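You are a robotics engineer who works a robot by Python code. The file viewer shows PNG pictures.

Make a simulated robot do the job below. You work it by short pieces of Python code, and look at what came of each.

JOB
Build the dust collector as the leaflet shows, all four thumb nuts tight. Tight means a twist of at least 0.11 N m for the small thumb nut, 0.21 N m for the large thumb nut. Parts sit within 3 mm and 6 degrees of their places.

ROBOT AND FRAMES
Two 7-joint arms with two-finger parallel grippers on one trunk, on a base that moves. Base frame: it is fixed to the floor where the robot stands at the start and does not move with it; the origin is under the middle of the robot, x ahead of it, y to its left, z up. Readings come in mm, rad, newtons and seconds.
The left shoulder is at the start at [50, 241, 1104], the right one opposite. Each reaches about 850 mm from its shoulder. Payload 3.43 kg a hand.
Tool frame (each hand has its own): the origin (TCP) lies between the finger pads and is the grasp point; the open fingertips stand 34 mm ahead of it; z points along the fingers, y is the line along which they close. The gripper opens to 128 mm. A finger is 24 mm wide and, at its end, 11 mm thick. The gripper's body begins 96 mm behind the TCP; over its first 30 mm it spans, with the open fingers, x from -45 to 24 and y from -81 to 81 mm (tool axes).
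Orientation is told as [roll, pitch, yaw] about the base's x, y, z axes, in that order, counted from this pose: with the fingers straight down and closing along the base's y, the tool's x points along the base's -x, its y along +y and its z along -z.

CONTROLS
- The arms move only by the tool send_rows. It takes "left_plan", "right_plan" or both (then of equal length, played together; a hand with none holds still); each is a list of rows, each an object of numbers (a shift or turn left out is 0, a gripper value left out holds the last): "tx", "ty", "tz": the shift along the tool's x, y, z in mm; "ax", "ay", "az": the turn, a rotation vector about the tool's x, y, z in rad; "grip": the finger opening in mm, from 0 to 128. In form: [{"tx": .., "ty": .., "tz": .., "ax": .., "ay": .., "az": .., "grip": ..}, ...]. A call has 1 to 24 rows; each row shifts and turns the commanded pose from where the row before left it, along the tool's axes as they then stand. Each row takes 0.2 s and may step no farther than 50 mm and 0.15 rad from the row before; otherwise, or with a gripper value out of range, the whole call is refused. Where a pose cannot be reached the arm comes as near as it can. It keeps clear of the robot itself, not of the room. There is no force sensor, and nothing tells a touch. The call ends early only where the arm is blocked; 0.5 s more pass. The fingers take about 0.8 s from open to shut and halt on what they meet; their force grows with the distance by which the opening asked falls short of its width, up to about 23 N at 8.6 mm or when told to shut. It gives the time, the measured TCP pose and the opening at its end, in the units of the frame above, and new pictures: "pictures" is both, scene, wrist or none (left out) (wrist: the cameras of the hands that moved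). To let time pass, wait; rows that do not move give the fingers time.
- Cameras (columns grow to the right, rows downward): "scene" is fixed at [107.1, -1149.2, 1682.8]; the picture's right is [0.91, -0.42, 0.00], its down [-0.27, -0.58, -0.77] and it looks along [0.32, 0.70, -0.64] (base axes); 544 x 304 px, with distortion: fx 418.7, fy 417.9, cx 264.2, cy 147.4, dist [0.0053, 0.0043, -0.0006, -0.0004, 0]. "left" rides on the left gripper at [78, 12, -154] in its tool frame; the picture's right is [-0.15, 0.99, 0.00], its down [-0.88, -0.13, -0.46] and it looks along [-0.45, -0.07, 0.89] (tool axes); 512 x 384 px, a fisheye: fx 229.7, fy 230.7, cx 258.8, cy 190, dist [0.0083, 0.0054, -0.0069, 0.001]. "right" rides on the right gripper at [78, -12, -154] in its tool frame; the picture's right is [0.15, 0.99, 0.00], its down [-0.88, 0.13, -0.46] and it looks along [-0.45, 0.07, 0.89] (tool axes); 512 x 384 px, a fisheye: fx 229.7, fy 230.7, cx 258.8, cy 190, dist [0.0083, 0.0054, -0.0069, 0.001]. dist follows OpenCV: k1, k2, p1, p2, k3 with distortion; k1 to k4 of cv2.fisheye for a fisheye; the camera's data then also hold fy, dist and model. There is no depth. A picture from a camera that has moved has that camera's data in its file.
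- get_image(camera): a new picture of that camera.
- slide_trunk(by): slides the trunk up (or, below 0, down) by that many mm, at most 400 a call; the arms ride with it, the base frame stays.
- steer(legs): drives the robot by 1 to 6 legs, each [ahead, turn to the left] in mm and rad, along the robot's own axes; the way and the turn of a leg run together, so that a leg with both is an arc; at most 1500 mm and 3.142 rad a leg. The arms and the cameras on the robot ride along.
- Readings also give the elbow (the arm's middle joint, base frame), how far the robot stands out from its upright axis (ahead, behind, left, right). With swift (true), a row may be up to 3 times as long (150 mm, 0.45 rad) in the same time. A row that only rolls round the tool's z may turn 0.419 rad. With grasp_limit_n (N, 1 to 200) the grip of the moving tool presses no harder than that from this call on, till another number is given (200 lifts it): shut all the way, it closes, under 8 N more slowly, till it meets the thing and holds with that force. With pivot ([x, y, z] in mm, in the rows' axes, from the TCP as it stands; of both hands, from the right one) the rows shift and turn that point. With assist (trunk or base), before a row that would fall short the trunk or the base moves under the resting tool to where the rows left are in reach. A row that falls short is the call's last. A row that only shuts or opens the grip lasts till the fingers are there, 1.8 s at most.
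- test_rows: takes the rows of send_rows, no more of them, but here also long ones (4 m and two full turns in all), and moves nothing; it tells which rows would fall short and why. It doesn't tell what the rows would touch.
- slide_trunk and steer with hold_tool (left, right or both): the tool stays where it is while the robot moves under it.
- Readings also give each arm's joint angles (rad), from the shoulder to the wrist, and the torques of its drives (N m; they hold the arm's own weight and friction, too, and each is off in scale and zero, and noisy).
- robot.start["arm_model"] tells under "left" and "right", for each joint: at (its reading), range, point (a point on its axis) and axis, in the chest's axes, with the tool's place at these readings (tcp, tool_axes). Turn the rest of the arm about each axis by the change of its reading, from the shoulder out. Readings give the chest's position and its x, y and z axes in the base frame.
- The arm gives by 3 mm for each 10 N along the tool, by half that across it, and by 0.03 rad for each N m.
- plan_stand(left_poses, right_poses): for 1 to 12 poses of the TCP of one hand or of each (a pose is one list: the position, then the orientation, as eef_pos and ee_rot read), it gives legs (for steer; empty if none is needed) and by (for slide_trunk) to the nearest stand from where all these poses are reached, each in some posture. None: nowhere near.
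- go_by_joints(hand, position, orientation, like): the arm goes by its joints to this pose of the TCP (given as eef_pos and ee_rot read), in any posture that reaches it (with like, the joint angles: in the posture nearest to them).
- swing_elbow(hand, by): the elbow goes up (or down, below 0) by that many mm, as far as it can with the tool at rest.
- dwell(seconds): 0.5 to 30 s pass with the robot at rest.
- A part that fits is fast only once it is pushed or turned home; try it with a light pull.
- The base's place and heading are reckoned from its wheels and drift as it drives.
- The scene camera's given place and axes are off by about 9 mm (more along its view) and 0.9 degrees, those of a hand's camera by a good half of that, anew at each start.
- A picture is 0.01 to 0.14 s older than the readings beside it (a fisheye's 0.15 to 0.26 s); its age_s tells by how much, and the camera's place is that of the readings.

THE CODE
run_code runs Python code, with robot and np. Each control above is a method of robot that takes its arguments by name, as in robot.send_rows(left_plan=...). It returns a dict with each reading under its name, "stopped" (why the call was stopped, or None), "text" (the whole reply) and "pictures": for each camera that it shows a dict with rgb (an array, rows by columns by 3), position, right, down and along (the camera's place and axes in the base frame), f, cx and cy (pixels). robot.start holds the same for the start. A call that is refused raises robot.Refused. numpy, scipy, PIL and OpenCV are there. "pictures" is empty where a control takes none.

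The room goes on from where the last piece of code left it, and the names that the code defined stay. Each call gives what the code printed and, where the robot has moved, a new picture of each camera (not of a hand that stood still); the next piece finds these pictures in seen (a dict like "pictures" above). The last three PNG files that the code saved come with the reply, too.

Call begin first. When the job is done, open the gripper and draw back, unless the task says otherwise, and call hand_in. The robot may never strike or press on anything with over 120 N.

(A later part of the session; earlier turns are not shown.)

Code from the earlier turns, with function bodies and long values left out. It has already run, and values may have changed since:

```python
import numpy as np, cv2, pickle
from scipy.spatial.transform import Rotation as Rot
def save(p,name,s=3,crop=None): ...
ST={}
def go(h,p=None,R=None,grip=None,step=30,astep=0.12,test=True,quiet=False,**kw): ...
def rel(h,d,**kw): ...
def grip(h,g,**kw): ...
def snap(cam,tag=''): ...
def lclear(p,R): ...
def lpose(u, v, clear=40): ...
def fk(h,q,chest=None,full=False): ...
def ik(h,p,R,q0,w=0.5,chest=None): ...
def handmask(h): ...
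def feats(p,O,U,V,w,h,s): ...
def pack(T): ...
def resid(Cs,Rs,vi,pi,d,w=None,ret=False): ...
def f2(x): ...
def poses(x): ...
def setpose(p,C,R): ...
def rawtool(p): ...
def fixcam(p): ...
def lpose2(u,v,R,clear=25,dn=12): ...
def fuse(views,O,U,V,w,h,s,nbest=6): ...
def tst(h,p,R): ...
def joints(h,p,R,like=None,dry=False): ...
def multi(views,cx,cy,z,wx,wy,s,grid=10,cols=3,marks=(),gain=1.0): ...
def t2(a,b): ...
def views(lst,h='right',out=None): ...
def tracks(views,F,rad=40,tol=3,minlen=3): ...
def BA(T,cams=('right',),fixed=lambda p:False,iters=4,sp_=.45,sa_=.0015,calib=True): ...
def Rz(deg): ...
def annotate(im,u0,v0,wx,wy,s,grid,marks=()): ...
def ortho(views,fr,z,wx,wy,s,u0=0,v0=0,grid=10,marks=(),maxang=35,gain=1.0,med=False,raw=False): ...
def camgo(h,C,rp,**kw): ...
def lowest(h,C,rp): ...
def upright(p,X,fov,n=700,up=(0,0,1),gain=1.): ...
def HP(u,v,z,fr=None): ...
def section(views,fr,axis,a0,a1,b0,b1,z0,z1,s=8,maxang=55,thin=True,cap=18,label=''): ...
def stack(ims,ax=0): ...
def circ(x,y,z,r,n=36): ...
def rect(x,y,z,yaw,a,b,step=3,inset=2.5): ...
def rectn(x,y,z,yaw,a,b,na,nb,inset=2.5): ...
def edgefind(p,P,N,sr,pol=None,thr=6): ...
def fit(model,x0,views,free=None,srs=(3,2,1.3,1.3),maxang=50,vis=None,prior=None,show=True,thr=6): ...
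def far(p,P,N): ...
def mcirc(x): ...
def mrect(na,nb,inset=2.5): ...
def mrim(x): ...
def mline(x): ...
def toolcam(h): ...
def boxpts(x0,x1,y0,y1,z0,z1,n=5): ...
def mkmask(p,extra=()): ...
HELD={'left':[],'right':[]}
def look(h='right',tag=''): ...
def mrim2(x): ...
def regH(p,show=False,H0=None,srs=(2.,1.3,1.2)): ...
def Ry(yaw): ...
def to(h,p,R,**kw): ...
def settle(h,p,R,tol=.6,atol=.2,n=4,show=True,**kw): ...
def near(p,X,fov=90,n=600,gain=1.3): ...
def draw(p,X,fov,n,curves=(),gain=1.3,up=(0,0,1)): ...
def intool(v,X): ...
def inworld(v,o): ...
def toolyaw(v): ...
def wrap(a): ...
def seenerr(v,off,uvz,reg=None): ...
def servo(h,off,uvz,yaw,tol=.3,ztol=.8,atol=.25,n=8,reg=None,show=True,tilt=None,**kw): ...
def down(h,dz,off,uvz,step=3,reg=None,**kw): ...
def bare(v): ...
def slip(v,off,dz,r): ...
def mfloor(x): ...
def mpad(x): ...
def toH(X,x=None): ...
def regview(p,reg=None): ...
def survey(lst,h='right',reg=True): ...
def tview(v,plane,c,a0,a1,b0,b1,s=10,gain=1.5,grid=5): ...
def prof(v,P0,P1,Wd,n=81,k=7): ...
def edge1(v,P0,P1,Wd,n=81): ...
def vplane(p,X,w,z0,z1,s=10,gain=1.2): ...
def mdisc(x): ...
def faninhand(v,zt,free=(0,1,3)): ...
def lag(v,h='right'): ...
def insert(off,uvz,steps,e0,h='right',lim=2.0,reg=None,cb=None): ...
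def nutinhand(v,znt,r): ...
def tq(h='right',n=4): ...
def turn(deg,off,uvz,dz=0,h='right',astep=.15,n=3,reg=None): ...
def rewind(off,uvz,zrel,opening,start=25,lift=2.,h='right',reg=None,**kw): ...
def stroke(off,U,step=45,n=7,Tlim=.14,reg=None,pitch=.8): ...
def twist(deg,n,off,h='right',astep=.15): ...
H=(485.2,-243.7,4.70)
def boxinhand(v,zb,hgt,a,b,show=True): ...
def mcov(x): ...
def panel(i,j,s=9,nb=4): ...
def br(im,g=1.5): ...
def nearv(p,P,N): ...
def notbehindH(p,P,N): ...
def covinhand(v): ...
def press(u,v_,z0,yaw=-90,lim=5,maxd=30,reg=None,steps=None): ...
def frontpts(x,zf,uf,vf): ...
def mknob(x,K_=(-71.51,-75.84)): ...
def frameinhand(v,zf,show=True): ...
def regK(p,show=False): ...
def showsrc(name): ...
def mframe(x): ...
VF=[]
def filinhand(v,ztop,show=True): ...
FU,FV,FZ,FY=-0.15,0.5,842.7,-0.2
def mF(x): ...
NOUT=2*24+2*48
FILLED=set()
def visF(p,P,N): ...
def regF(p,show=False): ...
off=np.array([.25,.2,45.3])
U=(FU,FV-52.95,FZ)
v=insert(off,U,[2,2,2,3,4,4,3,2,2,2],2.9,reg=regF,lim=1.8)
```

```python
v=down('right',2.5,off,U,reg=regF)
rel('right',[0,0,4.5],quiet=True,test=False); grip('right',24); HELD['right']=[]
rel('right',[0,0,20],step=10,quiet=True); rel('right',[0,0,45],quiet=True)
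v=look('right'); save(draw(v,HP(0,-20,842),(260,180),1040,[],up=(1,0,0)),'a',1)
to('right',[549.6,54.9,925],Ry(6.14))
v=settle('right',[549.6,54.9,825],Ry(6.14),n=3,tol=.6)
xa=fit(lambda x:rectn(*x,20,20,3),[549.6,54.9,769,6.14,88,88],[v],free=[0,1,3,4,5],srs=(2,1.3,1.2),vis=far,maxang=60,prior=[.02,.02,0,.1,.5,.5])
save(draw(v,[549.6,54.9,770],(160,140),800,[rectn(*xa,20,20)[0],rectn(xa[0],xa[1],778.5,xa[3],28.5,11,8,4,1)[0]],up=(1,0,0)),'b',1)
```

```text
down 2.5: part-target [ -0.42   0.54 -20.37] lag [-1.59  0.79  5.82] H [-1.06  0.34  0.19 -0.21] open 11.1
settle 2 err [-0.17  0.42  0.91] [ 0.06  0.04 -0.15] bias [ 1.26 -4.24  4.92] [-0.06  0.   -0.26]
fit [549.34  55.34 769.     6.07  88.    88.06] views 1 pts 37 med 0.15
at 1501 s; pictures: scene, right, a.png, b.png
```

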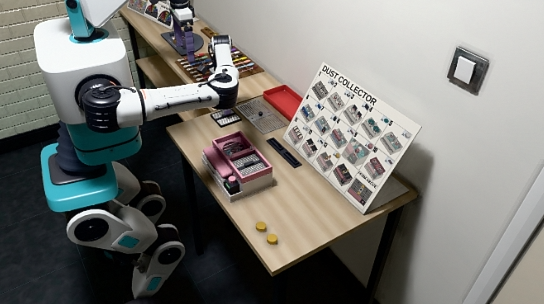

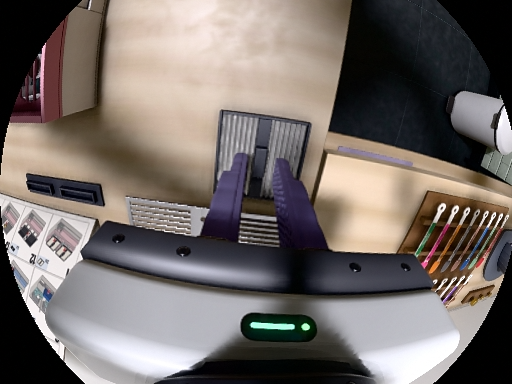

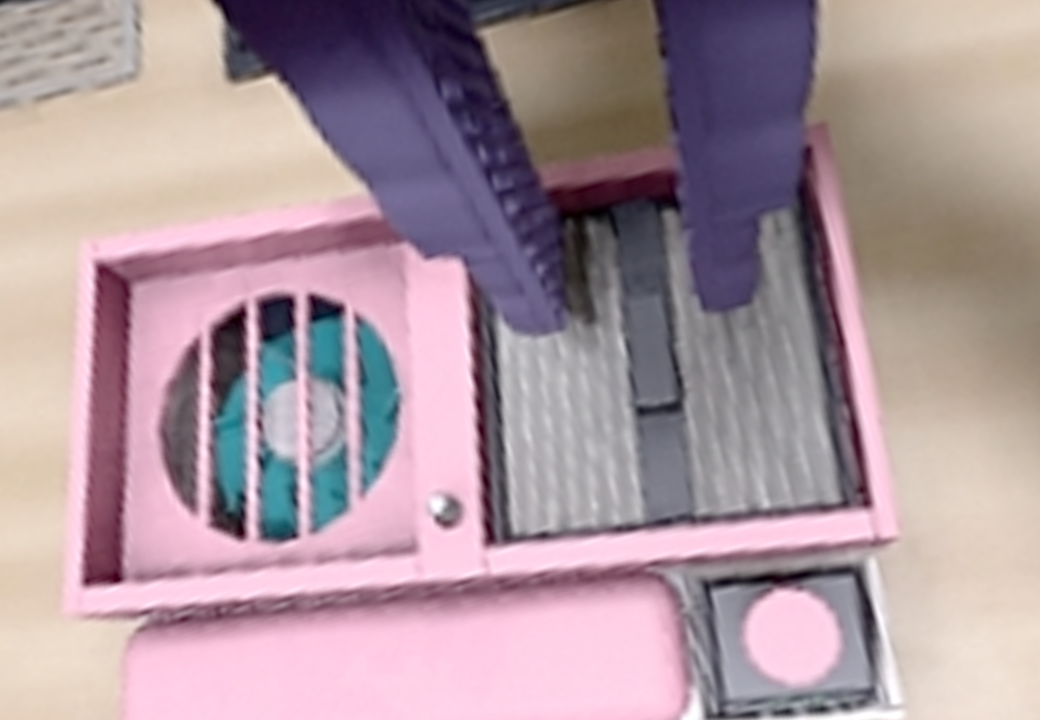

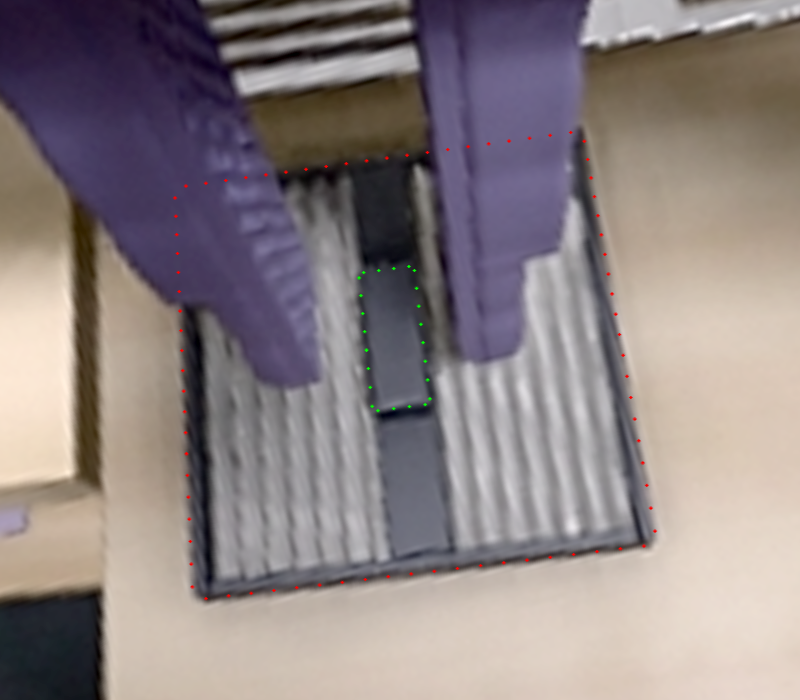

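```python
v=settle('right',[xa[0],xa[1],805],Ry(6.07),n=3,tol=.6,step=8)
grip('right',0); v0=look('right'); print('open',ST['right_opening'],v0['t'])
zt=v0['t'][2]-769.0
o0,x=filinhand(v0,zt)
rel('right',[0,0,12],step=6,quiet=True); rel('right',[0,0,50],quiet=True)
v1=look('right'); o1,x=filinhand(v1,zt); print('open',ST['right_opening'])
save(stack([tview(v0,'z',zt,-55,55,-55,55,6,1.4),tview(v1,'z',zt,-55,55,-55,55,6,1.4)],1),'a',1)
```

```text
settle 2 err [-0.21  1.04 -0.33] [-0.08 -0.39  0.38] bias [ 1.36 -4.03  5.76] [ 0.13  0.1  -0.38]
open 11.1 [549.16  56.4  804.71]
fit [549.69  56.65 769.     6.43  88.    87.84] views 1 pts 38 med 0.14
filter top centre in tool [-0.32  0.27 35.71] yaw rel -0.02
fit [548.66  54.37 829.98   6.59  88.    85.4 ] views 1 pts 38 med 0.13
filter top centre in tool [-0.25 -0.88 35.71] yaw rel 0.16
open 11.1
at 1509 s; pictures: scene, right, a.png
```

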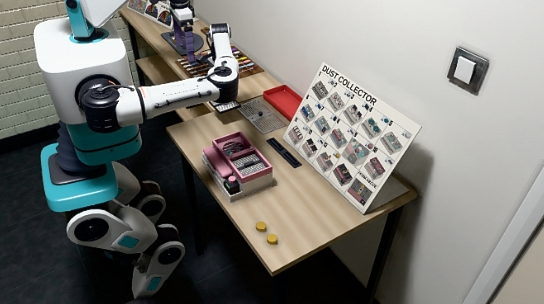

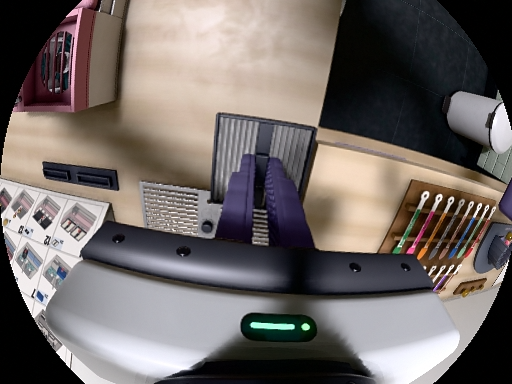

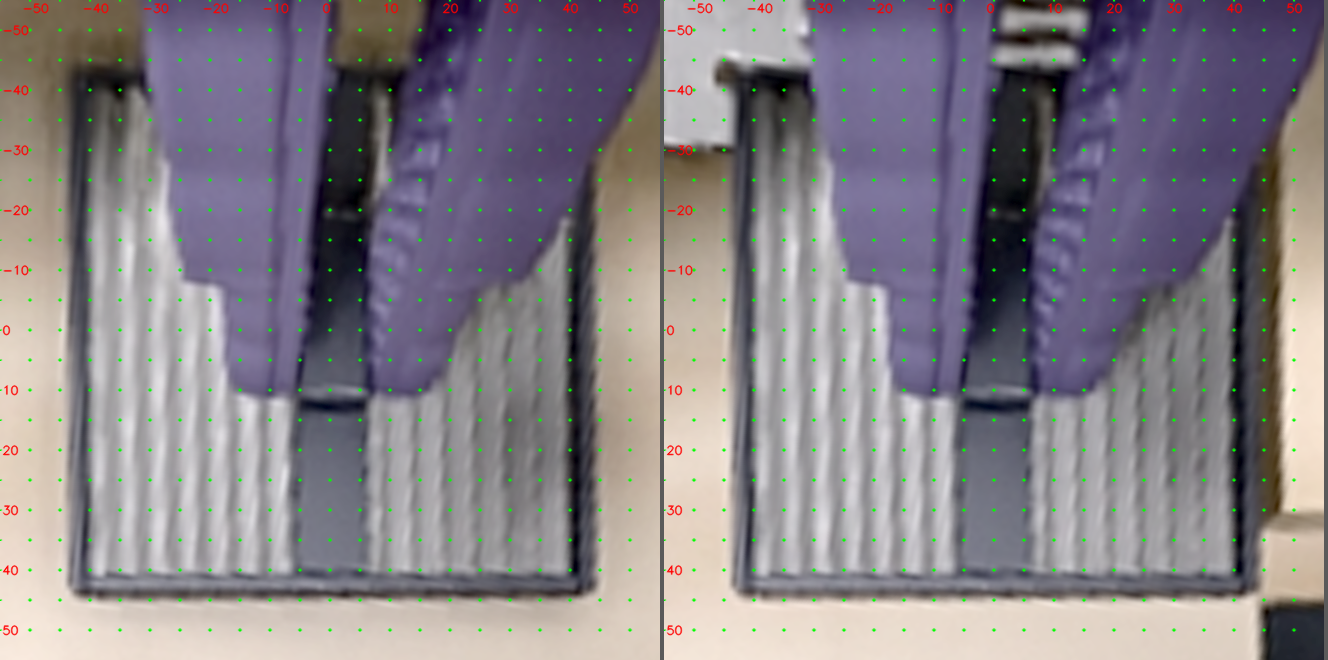

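```python
off=np.array([-.4,.25,44.7]); HELD['right']=[boxpts(-45.5,45,-45,45.5,34.5,45.5)]
U=(FU,FV+52.95,FZ)
to('right',[549,55,925],Ry(6))
to('right',HP(U[0],U[1],925),Ry(4.4))
v=servo('right',off,(U[0],U[1],FZ+20),FY-.08,reg=regF,n=3,tol=.6,step=10)
v=servo('right',off,(U[0],U[1],FZ+2.5),FY-.08,reg=regF,n=7,tol=.3,step=6)
o,x=filinhand(v,35.7); regF(v,True)
save(tview(v,'z',44.7+2.5,-60,60,-55,60,8,1.4),'a',1)
```

```text
servo 1 err [ 0.35 -0.11  0.12] [-0.12 -0.11  0.07] H [-1.35  0.95  0.06 -0.01] bias [-0.04 -3.25  5.04]
servo 0 err [-0.08  0.18 -0.13] [-0.13 -0.08  0.25] H [-0.03 -0.22  1.28 -0.17] bias [-0.04 -3.25  5.04]
fit [ 481.17 -190.36  855.35    4.58   88.     87.85] views 1 pts 37 med 0.13
filter top centre in tool [-0.87  0.3  35.7 ] yaw rel 0.09
fit [ 485.17 -243.92  819.98    4.53] views 1 pts 130 med 0.14
at 1516 s; pictures: scene, right, a.png
```

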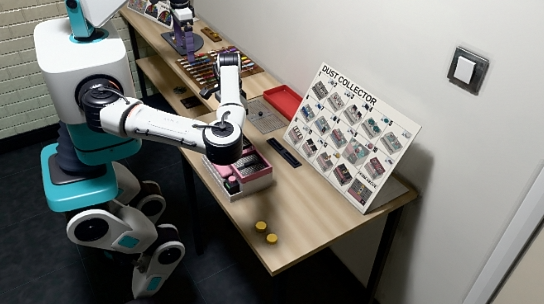

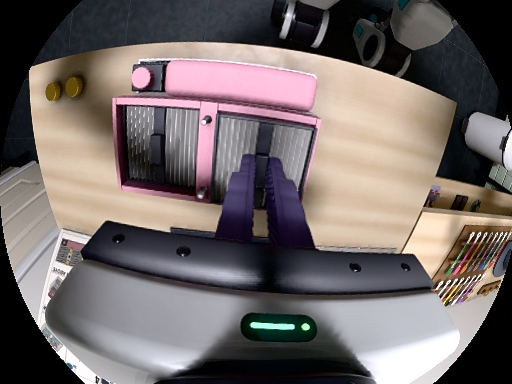

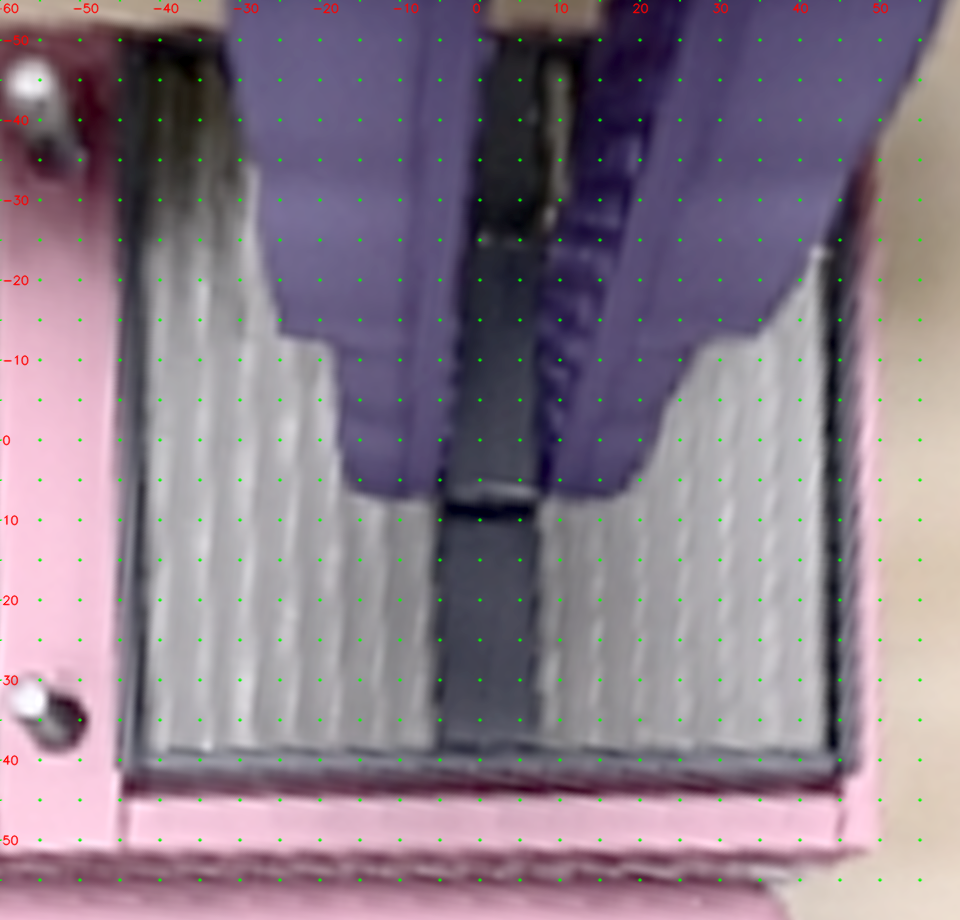

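```python
v=insert(off,U,[2,2,2,3,4,4,3,2,2,2],2.8,reg=regF,lim=2.0)
save(tview(v,'z',35.7,-60,60,-55,60,8,1.4),'a',1)
```

```text
down 2.0: part-target [0.04 0.14 0.81] lag [-0.71  0.17  0.9 ] H [-0.9  -0.09  0.59 -0.22] open 11.1
down 2.0: part-target [ 0.02  0.29 -1.52] lag [-0.02  0.69  0.68] H [-0.12  0.21  0.7  -0.13] open 11.1
down 2.0: part-target [ 0.08  0.16 -3.48] lag [0.56 1.35 0.36] H [ 0.41  1.04  0.33 -0.11] open 11.1
down 3.0: part-target [-0.05 -0.58 -6.08] lag [-0.48 -0.98  0.37] H [-0.51 -0.5  -0.05 -0.1 ] open 11.1
down 4.0: part-target [-0.01 -0.54 -9.96] lag [-0.89 -0.27  0.71] H [-0.91  0.14  0.18 -0.04] open 11.1
down 4.0: part-target [ -0.2   -0.55 -13.73] lag [-0.11 -0.53  1.15] H [-0.06 -0.13  0.38 -0.17] open 11.1
down 3.0: part-target [ -0.18  -0.56 -16.84] lag [-0.2   0.08  1.06] H [-0.08  0.52  0.4  -0.14] open 11.1
down 2.0: part-target [ -0.2   -0.58 -19.02] lag [0.02 0.12 0.18] H [ 0.11  0.53 -0.29 -0.17] open 11.1
down 2.0: part-target [  0.2   -0.53 -19.74] lag [-0.42  0.26  2.98] H [-0.53  0.68  1.22 -0.12] open 11.1
down 2.0: part-target [  0.26  -0.51 -19.75] lag [-0.41  0.26  4.93] H [-0.55  0.66  1.18 -0.1 ] open 11.1
contact: behind by 3.45 at -19.75
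at 1526 s; pictures: scene, right, a.png
```

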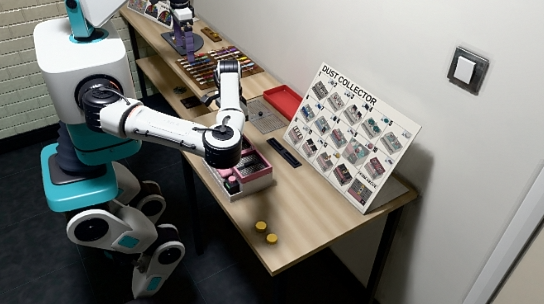

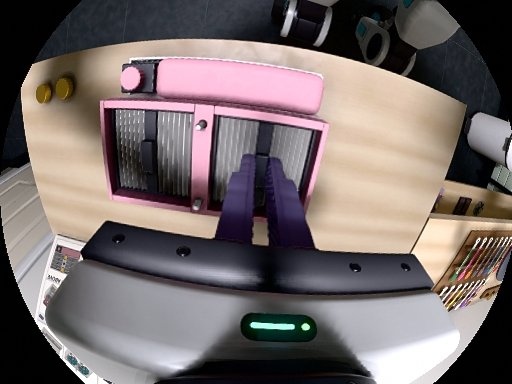

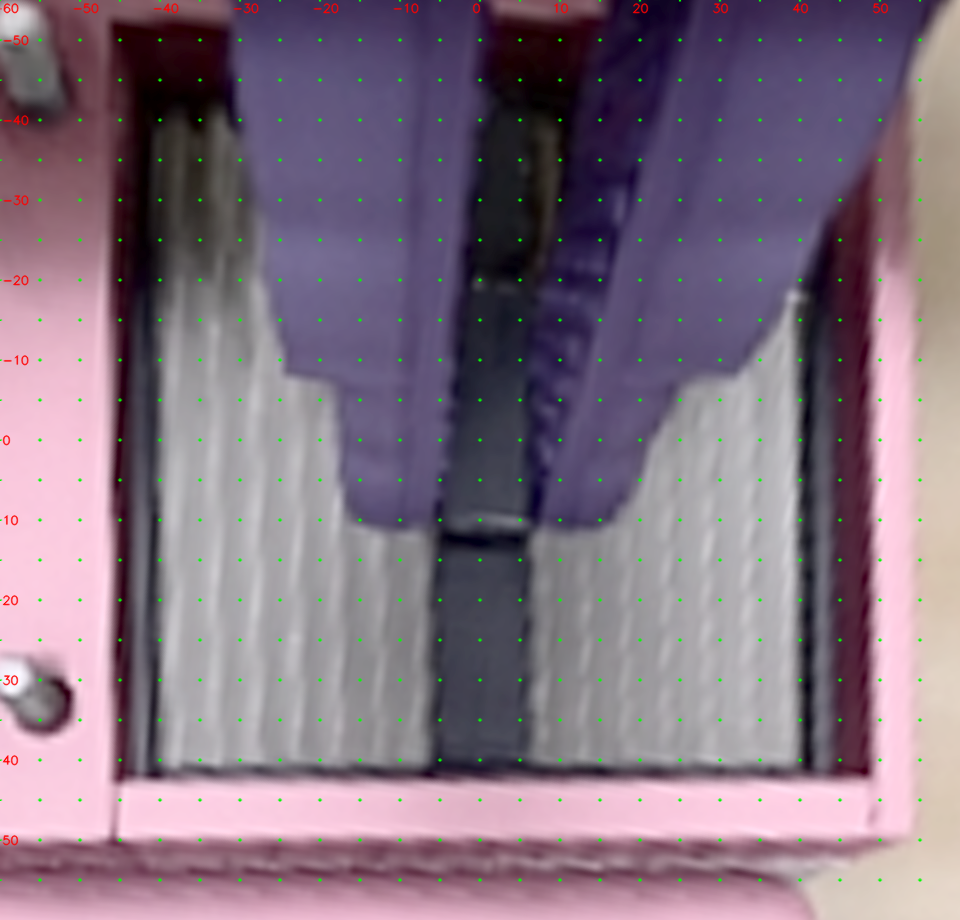

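```python
rel('right',[0,0,4],quiet=True,test=False); grip('right',24); HELD['right']=[]
rel('right',[0,0,20],step=10,quiet=True); rel('right',[0,0,45],quiet=True)
VG=[]
for (u,vv,z,yaw) in [(25,53,925,4.7),(45,0,925,4.7),(25,-53,925,4.7),(0,0,925,4.7),(-30,0,925,4.7)]:
    to('right',HP(u,vv,z),Ry(yaw),grip=60); VG.append(look('right')); regF(VG[-1],True)
save(ortho(VG,H,832,130,230,4.5,maxang=45,med=True),'a',1)
to('right',[600,-60,925],Ry(6))
v=settle('right',[674.8,13.3,850],Ry(6.06),grip=30,n=2)
save(draw(v,[674.8,13.3,765],(240,150),1000,[rectn(674.7,13.35,762.4,6.06,104,206,20,40)[0],circ(674.87,13.3,774.8,7.8,20)[0]],up=(1,0,0)),'b',1)
```

```text
fit [ 485.42 -243.58  819.66    4.6 ] views 1 pts 275 med 0.18
fit [ 485.68 -243.49  818.59    4.63] views 1 pts 285 med 0.14
fit [ 485.64 -243.63  818.81    4.65] views 1 pts 266 med 0.17
fit [ 485.03 -244.08  819.06    4.54] views 1 pts 203 med 0.14
fit [ 485.5  -243.71  818.81    4.47] views 1 pts 193 med 0.17
settle 1 err [-0.14 -0.88  0.76] [-0.05 -0.14  0.32] bias [ 0.27 -3.67  5.36] [-0.17  0.18 -0.35]
at 1541 s; pictures: scene, right, a.png, b.png
```

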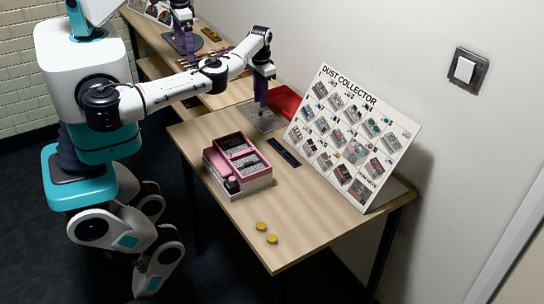

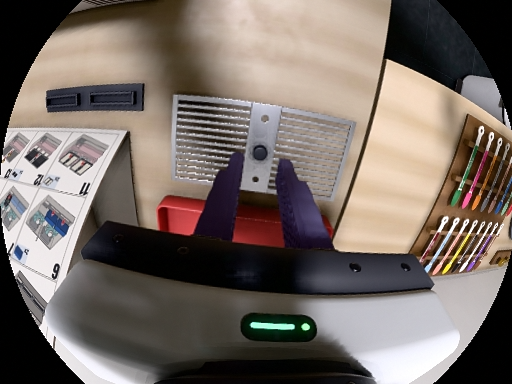

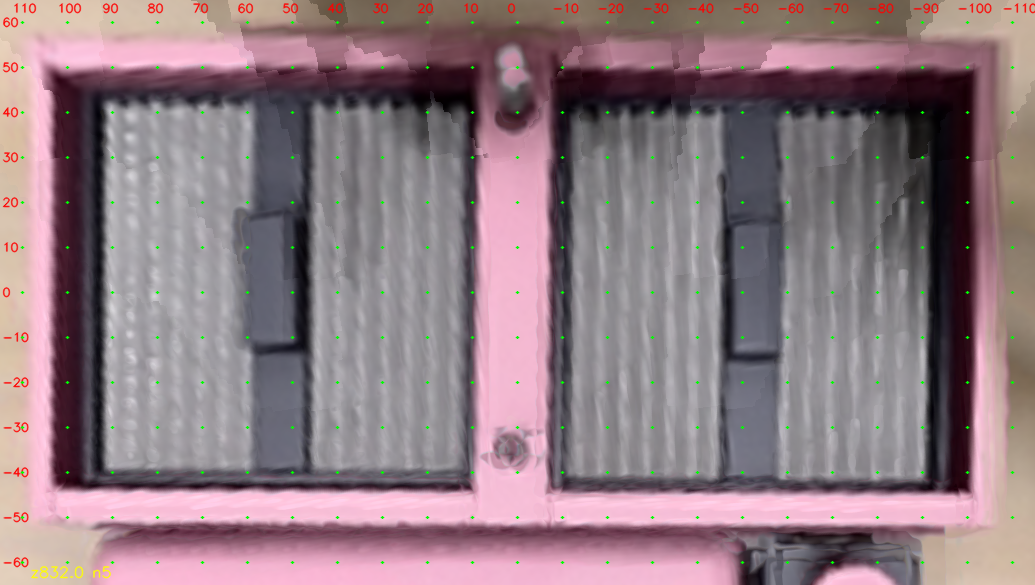

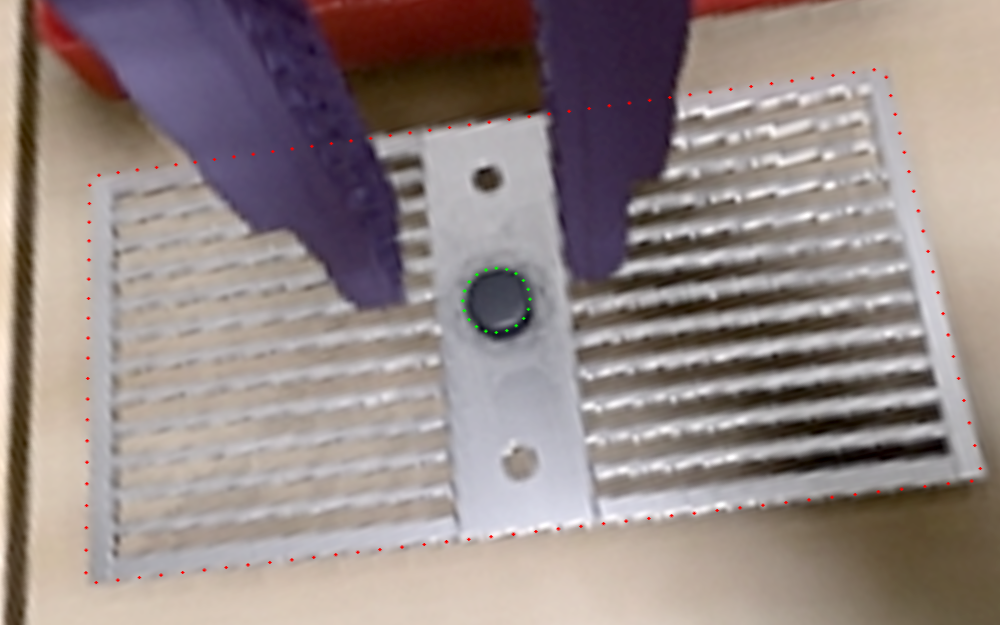

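```python
v=settle('right',[674.8,13.3,815],Ry(6.06),n=3,tol=.6,step=15)
xg=fit(lambda x:rectn(*x,20,40,3),[674.7,13.35,762.4,6.06,104,206],[v],free=[0,1,3,4,5],srs=(2,1.3,1.2),maxang=60,prior=[.02,.02,0,.1,.3,.3])
xk=fit(mcirc,[674.8,13.3,774.8,7.8],[v],free=[0,1],srs=(2,1.3,1.2),vis=far,maxang=60)
v=settle('right',[xg[0],xg[1],798.3],Ry(6.06),n=4,tol=.6,step=6)
save(tview(v,'z',30,-50,50,-55,60,8,1.2),'a',1)
```

```text
settle 2 err [ 0.33  0.21 -0.53] [ 0.06 -0.13 -0.23] bias [ 0.64 -3.89  5.94] [-0.18 -0.07  0.03]
fit [674.94  13.78 762.4    6.11 103.83 205.82] views 1 pts 102 med 0.15
fit [674.97  13.77 774.8    7.8 ] views 1 pts 20 med 0.13
settle 3 err [-0.34  0.37 -0.56] [-0.25  0.06 -0.06] bias [ 1.15 -4.77  6.23] [ 0.06 -0.16 -0.13]
at 1549 s; pictures: scene, right, a.png
```

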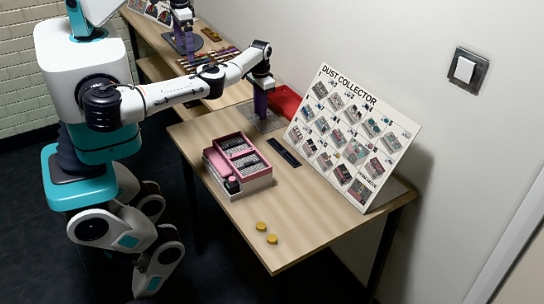

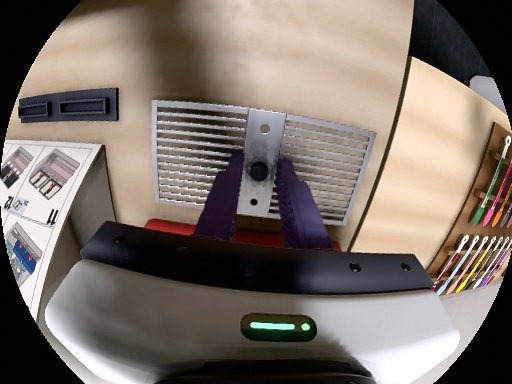

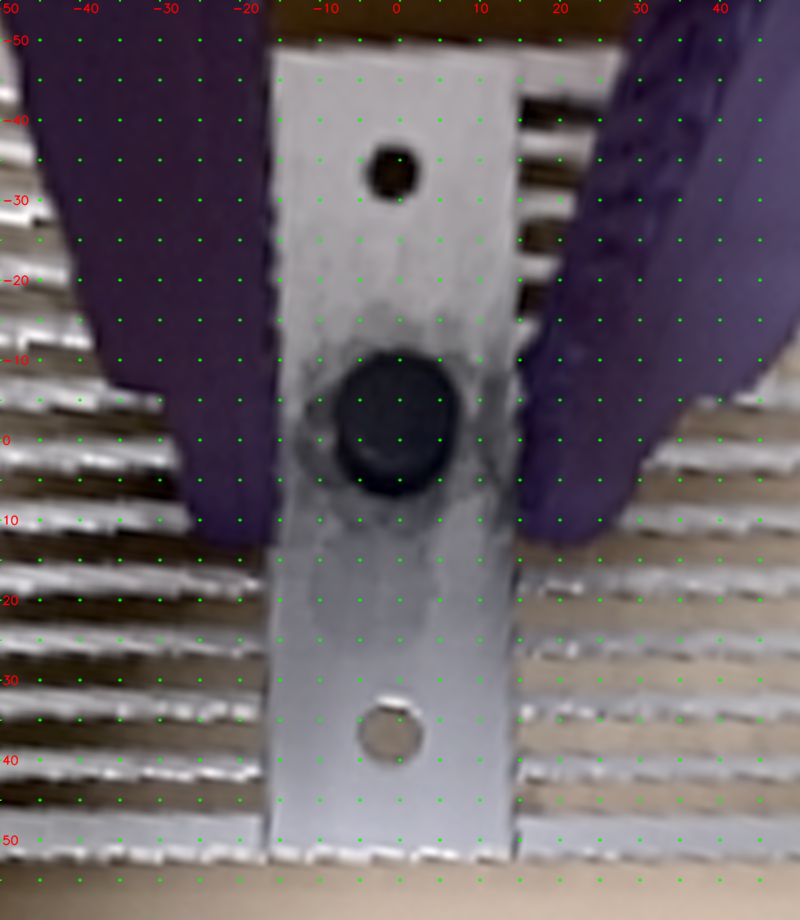

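```python
grip('right',0); v0=look('right'); print('open',ST['right_opening'],v0['t'])
zg=v0['t'][2]-762.4
def mgr(x):
    # x: centre(3), yaw, tilt about u, tilt about v
    P,N=rectn(0,0,0,0,103.9,205.9,20,40,3); Ps=[P];Ns=[N]
    for s in(-1,1):
        P,N=circ(36*s,0,0,4.,24); Ps.append(P);Ns.append(N)
    R=Rz(x[3])@Rot.from_rotvec(np.radians([x[4],x[5],0])).as_matrix()
    return np.vstack(Ps)@R.T+x[:3],np.vstack(Ns)@R.T
def visG(p,P,N):
    ok=far(p,P,N); ok[120:]=far(p,P,-N)[120:]; return ok
def grinhand(v,z,free=[0,1,3],show=True):
    c=inworld(v,np.array([0,.2,z]))
    x=fit(mgr,[*c,toolyaw(v),0,0],[bare(v)],free=free,srs=(2.5,1.5,1.2),vis=visG,maxang=60,show=show)
    o=intool(v,x[:3]); print('grille top centre in tool',o,'yaw rel',round(x[3]-toolyaw(v),2),'tilt',np.round(x[4:],2)); return o,x
o0,x=grinhand(v0,zg); o0,x=grinhand(v0,zg,[0,1,2,3,4,5])
rel('right',[0,0,10],step=4,quiet=True); rel('right',[0,0,20],step=10,quiet=True)
v1=look('right'); o1,x=grinhand(v1,zg); o1,x=grinhand(v1,zg,[0,1,2,3,4,5]); print('open',ST['right_opening'])
save(stack([tview(v0,'z',zg,-115,115,-60,60,4.5,1.1),tview(v1,'z',zg,-115,115,-60,60,4.5,1.1)],0),'a',1)
```

```text
open 14.8 [674.73  14.11 797.77]
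fit [674.91  14.3  762.4    6.13   0.     0.  ] views 1 pts 83 med 0.16
grille top centre in tool [-0.22  0.35 35.37] yaw rel 0.13 tilt [0. 0.]
fit [674.97  14.28 762.18   6.21   0.16  -0.09] views 1 pts 83 med 0.18
grille top centre in tool [-0.28  0.32 35.6 ] yaw rel 0.2 tilt [ 0.16 -0.09]
fit [675.9   15.26 792.32   6.14   0.     0.  ] views 1 pts 83 med 0.23
grille top centre in tool [-0.51  0.46 35.37] yaw rel 0.25 tilt [0. 0.]
fit [675.66  15.19 793.12   6.45   0.51   0.39] views 1 pts 84 med 0.13
grille top centre in tool [-0.26  0.41 34.57] yaw rel 0.56 tilt [0.51 0.39]
open 14.8
at 1552 s; pictures: scene, right, a.png
```

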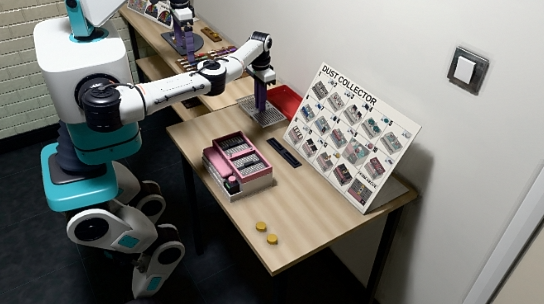

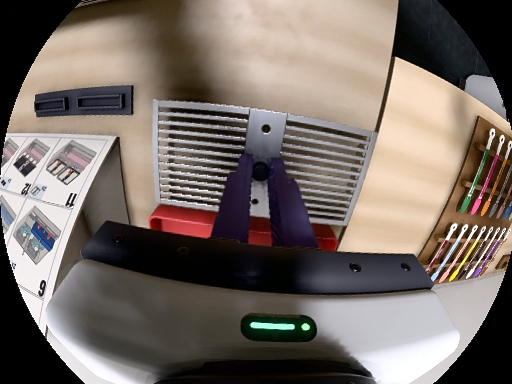

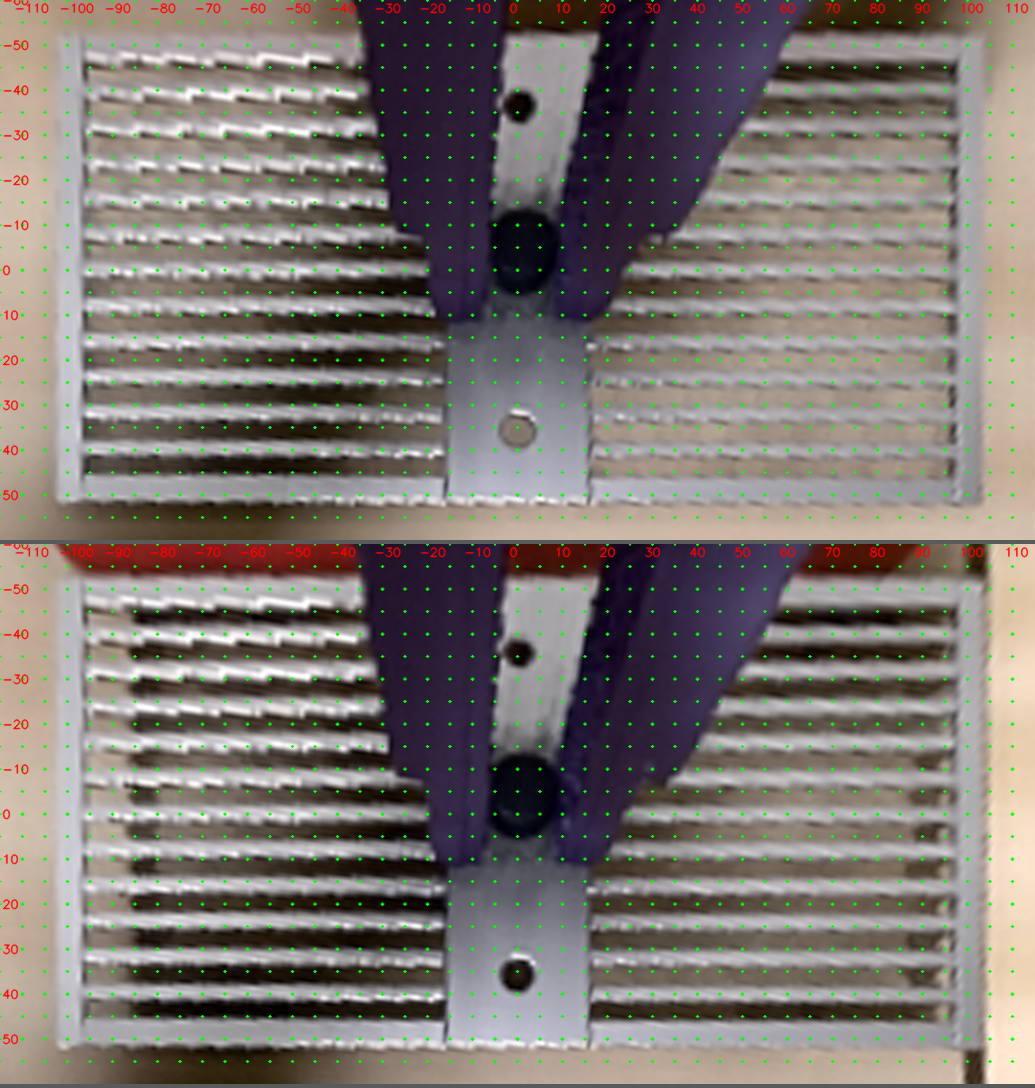

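```python
ims=[]
for u in (-36,36):
    ims.append(stack([ortho(VF+VG,H,z,24,24,14,u0=u,v0=0,grid=5,maxang=45) for z in (842.7,850,857)],1))
save(stack(ims,0),'b',1)
off=np.array([-.27,.33,37.8]); HELD['right']=[boxpts(-53.5,53,-104,104.5,34,38.5)]
rel('right',[0,0,95],step=20,quiet=True)
to('right',HP(0,0,925),Ry(4.4),step=20,astep=.05)
v=look('right'); o1,x=grinhand(v,zg); o1,x=grinhand(v,zg,[0,1,2,3,4,5]); regK(v,True)
save(tview(v,'z',zg,-115,115,-60,90,4.5,1.1),'a',1)
```

```text
fit [ 484.09 -242.2   889.58    4.55    0.      0.  ] views 1 pts 83 med 0.15
grille top centre in tool [-0.49  0.62 35.37] yaw rel 0.12 tilt [0. 0.]
fit [ 484.14 -242.52  889.64    4.71    0.34    0.28] views 1 pts 83 med 0.13
grille top centre in tool [-0.51  0.29 35.31] yaw rel 0.28 tilt [0.34 0.28]
fit [ 485.06 -244.21  818.7     4.7     0.  ] views 1 pts 20 med 0.12
at 1558 s; pictures: scene, right, b.png, a.png
```

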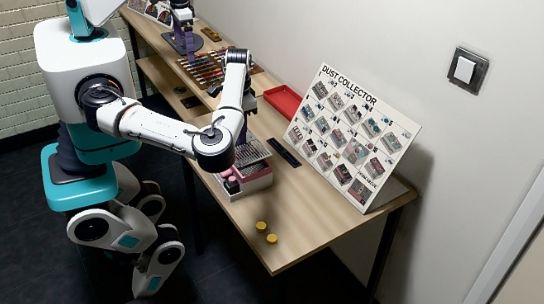

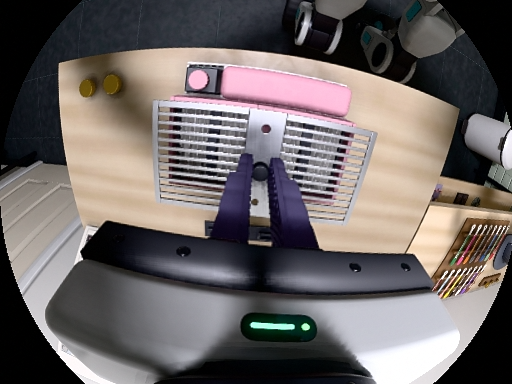

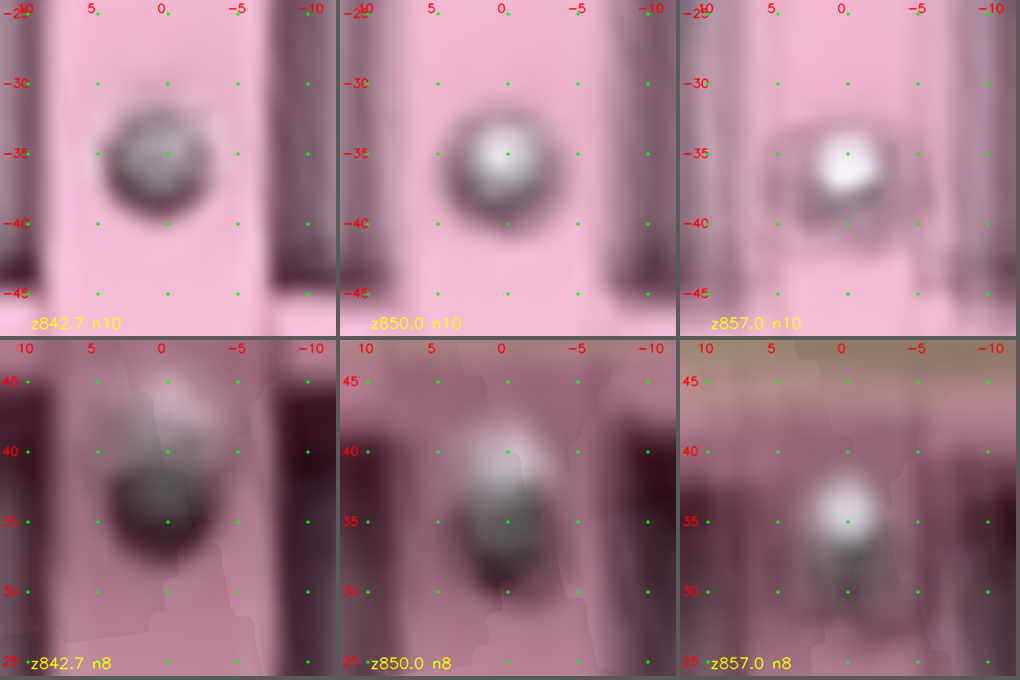

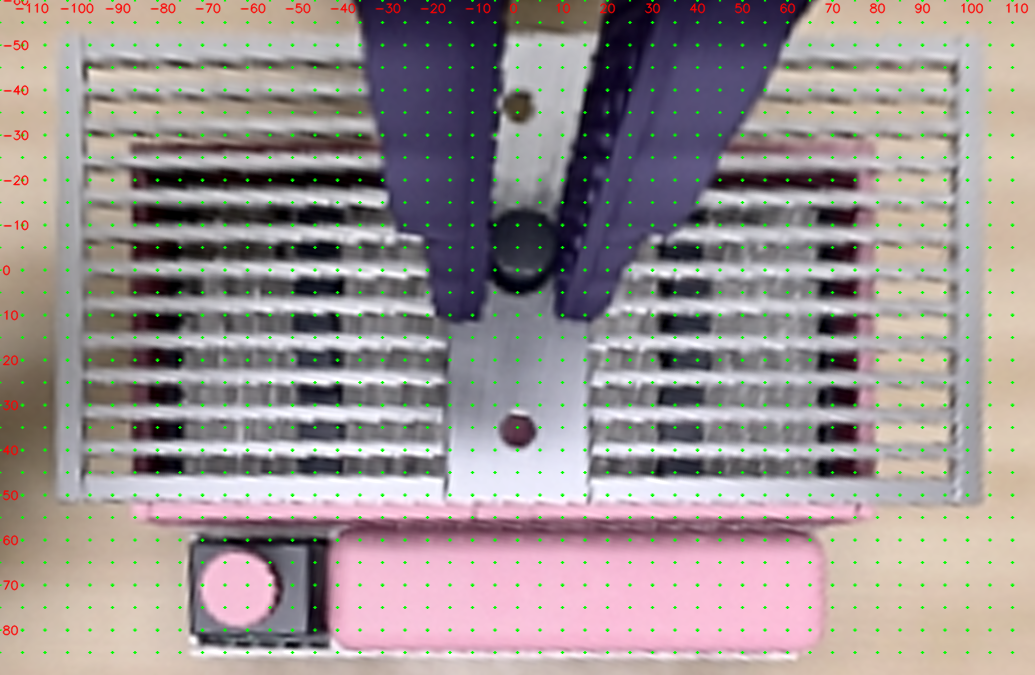

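```python
off=np.array([-.35,.3,37.8]); U=(0,0,842.5)
v=servo('right',off,(0,0,870),-.25,reg=regK,n=3,tol=.6,step=8)
v=servo('right',off,(0,0,859.3),-.25,reg=regK,n=7,tol=.3,step=5)
o1,x=grinhand(v,zg,[0,1,2,3,4,5])
save(stack([tview(v,'z',zg,-12,12,s*36-12,s*36+12,18,1.2) for s in(1,-1)],1),'a',1)
```

```text
servo 2 err [-0.61 -0.02 -0.  ] [-0.27 -0.1   0.07] H [ 0.2  -0.44  0.    0.  ] bias [-0.26 -3.55  6.76]
servo 5 err [ 0.23  0.13 -0.54] [ 0.16 -0.02 -0.01] H [-0.27  1.22  0.    0.  ] bias [ 0.13 -3.7   6.74]
fit [ 485.38 -242.36  861.16    4.72    0.49    0.2 ] views 1 pts 83 med 0.15
grille top centre in tool [-0.57  0.28 35.4 ] yaw rel 0.28 tilt [0.49 0.2 ]
at 1567 s; pictures: scene, right, a.png
```

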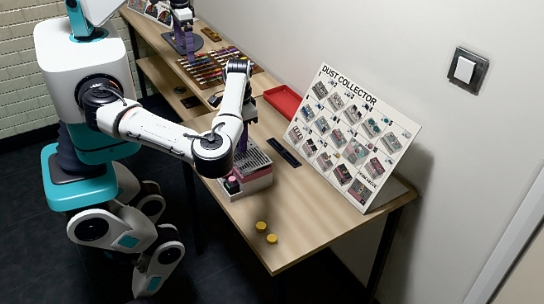

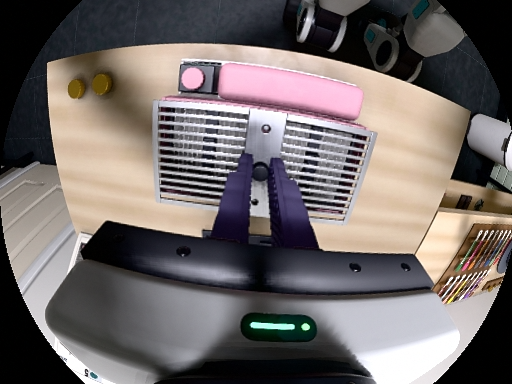

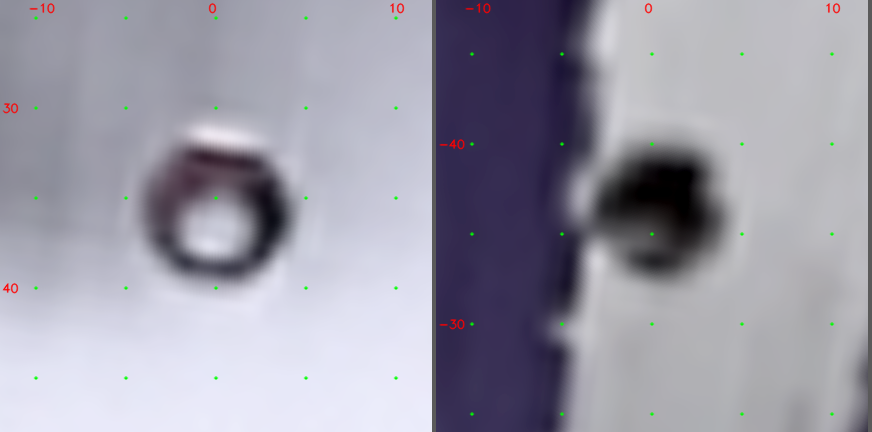

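```python
v=insert(off,U,[2,2,2,3,3,2,2,1.5,1.5,1.5],16.3,reg=regK,lim=2.0)
o1,x=grinhand(v,zg,[0,1,2,3,4,5])
save(tview(v,'z',zg,-115,115,-60,90,4.5,1.1),'a',1)
```

```text
down 2.0: part-target [ 0.25  0.01 14.94] lag [ 0.41 -0.7   0.13] H [ 0.19 -0.56  0.    0.  ] open 14.8
down 2.0: part-target [-0.15  0.31 12.7 ] lag [-0.2  -0.67 -0.1 ] H [-0.05 -0.86  0.    0.  ] open 14.8
down 2.0: part-target [-0.06  0.52 10.94] lag [-0.27  0.94  0.14] H [-0.18  0.54  0.    0.  ] open 14.8
down 3.0: part-target [0.1  0.38 8.19] lag [0.12 0.25 0.39] H [ 0.06 -0.    0.    0.  ] open 14.8
down 3.0: part-target [0.24 0.09 3.84] lag [-0.62 -0.24 -0.97] H [-0.83 -0.2   0.    0.  ] open 14.8
down 2.0: part-target [0.22 0.06 2.85] lag [-0.1   0.56  0.04] H [-0.33  0.63  0.    0.  ] open 14.8
down 2.0: part-target [0.08 0.1  1.32] lag [-0.12 -0.04  0.52] H [-0.16 -0.13  0.    0.  ] open 14.8
down 1.5: part-target [0.07 0.09 1.18] lag [-0.17  0.01  1.88] H [-0.19 -0.02  0.    0.  ] open 14.8
contact: behind by 2.38 at 1.18
fit [ 485.06 -243.65  846.17    4.82    0.09    0.21] views 1 pts 83 med 0.15
grille top centre in tool [-0.34  0.29 35.31] yaw rel 0.29 tilt [0.09 0.21]
at 1575 s; pictures: scene, right, a.png
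```

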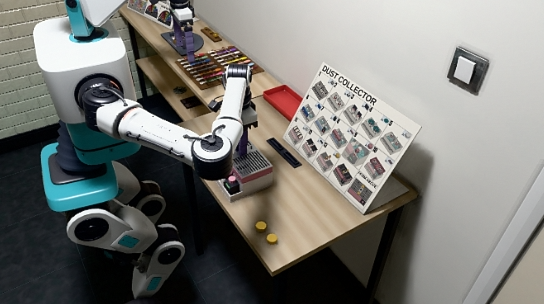

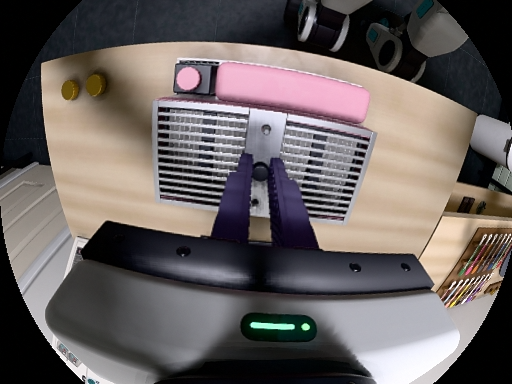

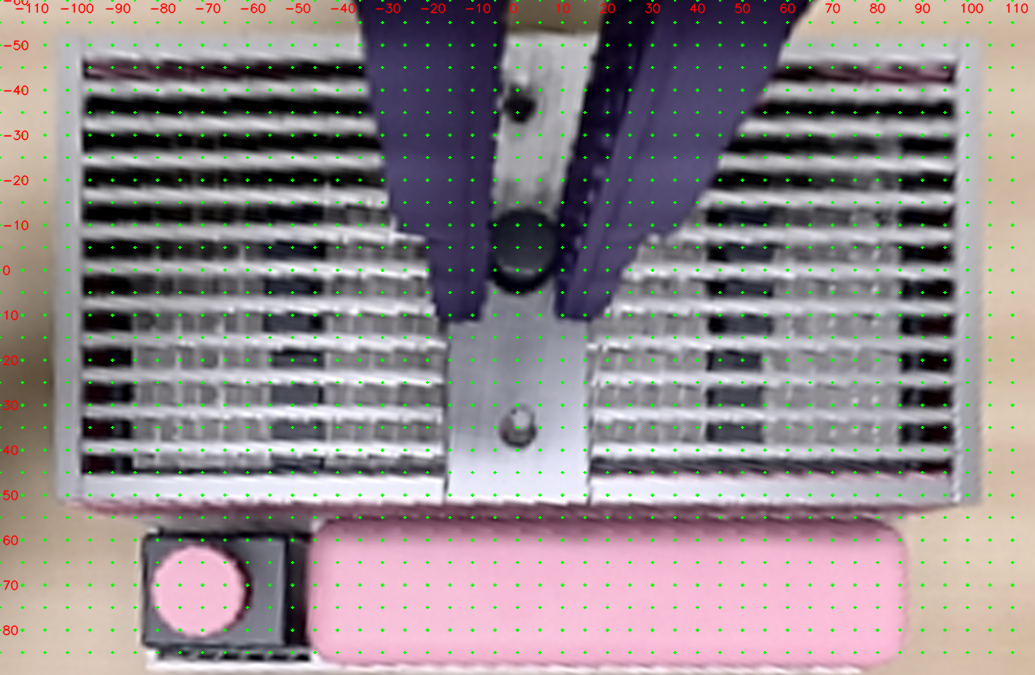

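```python
v=down('right',2.5,off,U,reg=regK)
rel('right',[0,0,4],quiet=True,test=False); grip('right',30); HELD['right']=[]
rel('right',[0,0,20],step=10,quiet=True); rel('right',[0,0,30],quiet=True)
VH=[]
for (u,vv,z,yaw) in [(0,0,925,4.7),(25,53,925,4.7),(45,0,925,4.7),(25,-53,925,4.7),(-30,-30,925,4.7),(0,-30,925,-40),(0,-30,925,-85),(-36,-30,925,-85)]:
    to('right',HP(u,vv,z),Ry(yaw),grip=70); VH.append(look('right'))
for v in VH: fit(mgr,[*HP(0,0,845.7),4.7,0,0],[v],free=[0,1,2,3],srs=(2.5,1.5,1.2),vis=visG,maxang=60)
xG=fit(mgr,[*HP(0,0,845.7),4.7,0,0],VH,srs=(2.5,1.5,1.2),vis=visG,maxang=60); print(toH(xG[:3]))
save(ortho(VH,H,845.7,130,230,4.5,maxang=45,med=True),'a',1)
```

```text
down 2.5: part-target [-0.01  0.16  0.87] lag [0.14 0.52 4.07] H [0.27 0.44 0.   0.  ] open 14.8
fit [ 485.33 -244.25  845.55    4.43    0.      0.  ] views 1 pts 80 med 0.16
fit [ 485.52 -244.86  844.77    5.03    0.      0.  ] views 1 pts 119 med 0.21
fit [ 484.14 -242.98  845.84    4.68    0.      0.  ] views 1 pts 135 med 0.19
fit [ 484.49 -243.9   845.62    4.69    0.      0.  ] views 1 pts 115 med 0.18
fit [ 484.24 -243.68  845.43    4.74    0.      0.  ] views 1 pts 72 med 0.16
fit [ 485.26 -245.33  844.6     4.79    0.      0.  ] views 1 pts 77 med 0.14
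fit [ 484.81 -245.13  845.02    4.71    0.      0.  ] views 1 pts 119 med 0.18
fit [ 485.83 -244.57  844.66    4.76    0.      0.  ] views 1 pts 131 med 0.13
fit [ 484.62 -244.4   845.81    4.68    0.17   -0.1 ] views 8 pts 846 med 0.42
[ -0.63  -0.65 845.81]
at 1591 s; pictures: scene, right, a.png
```

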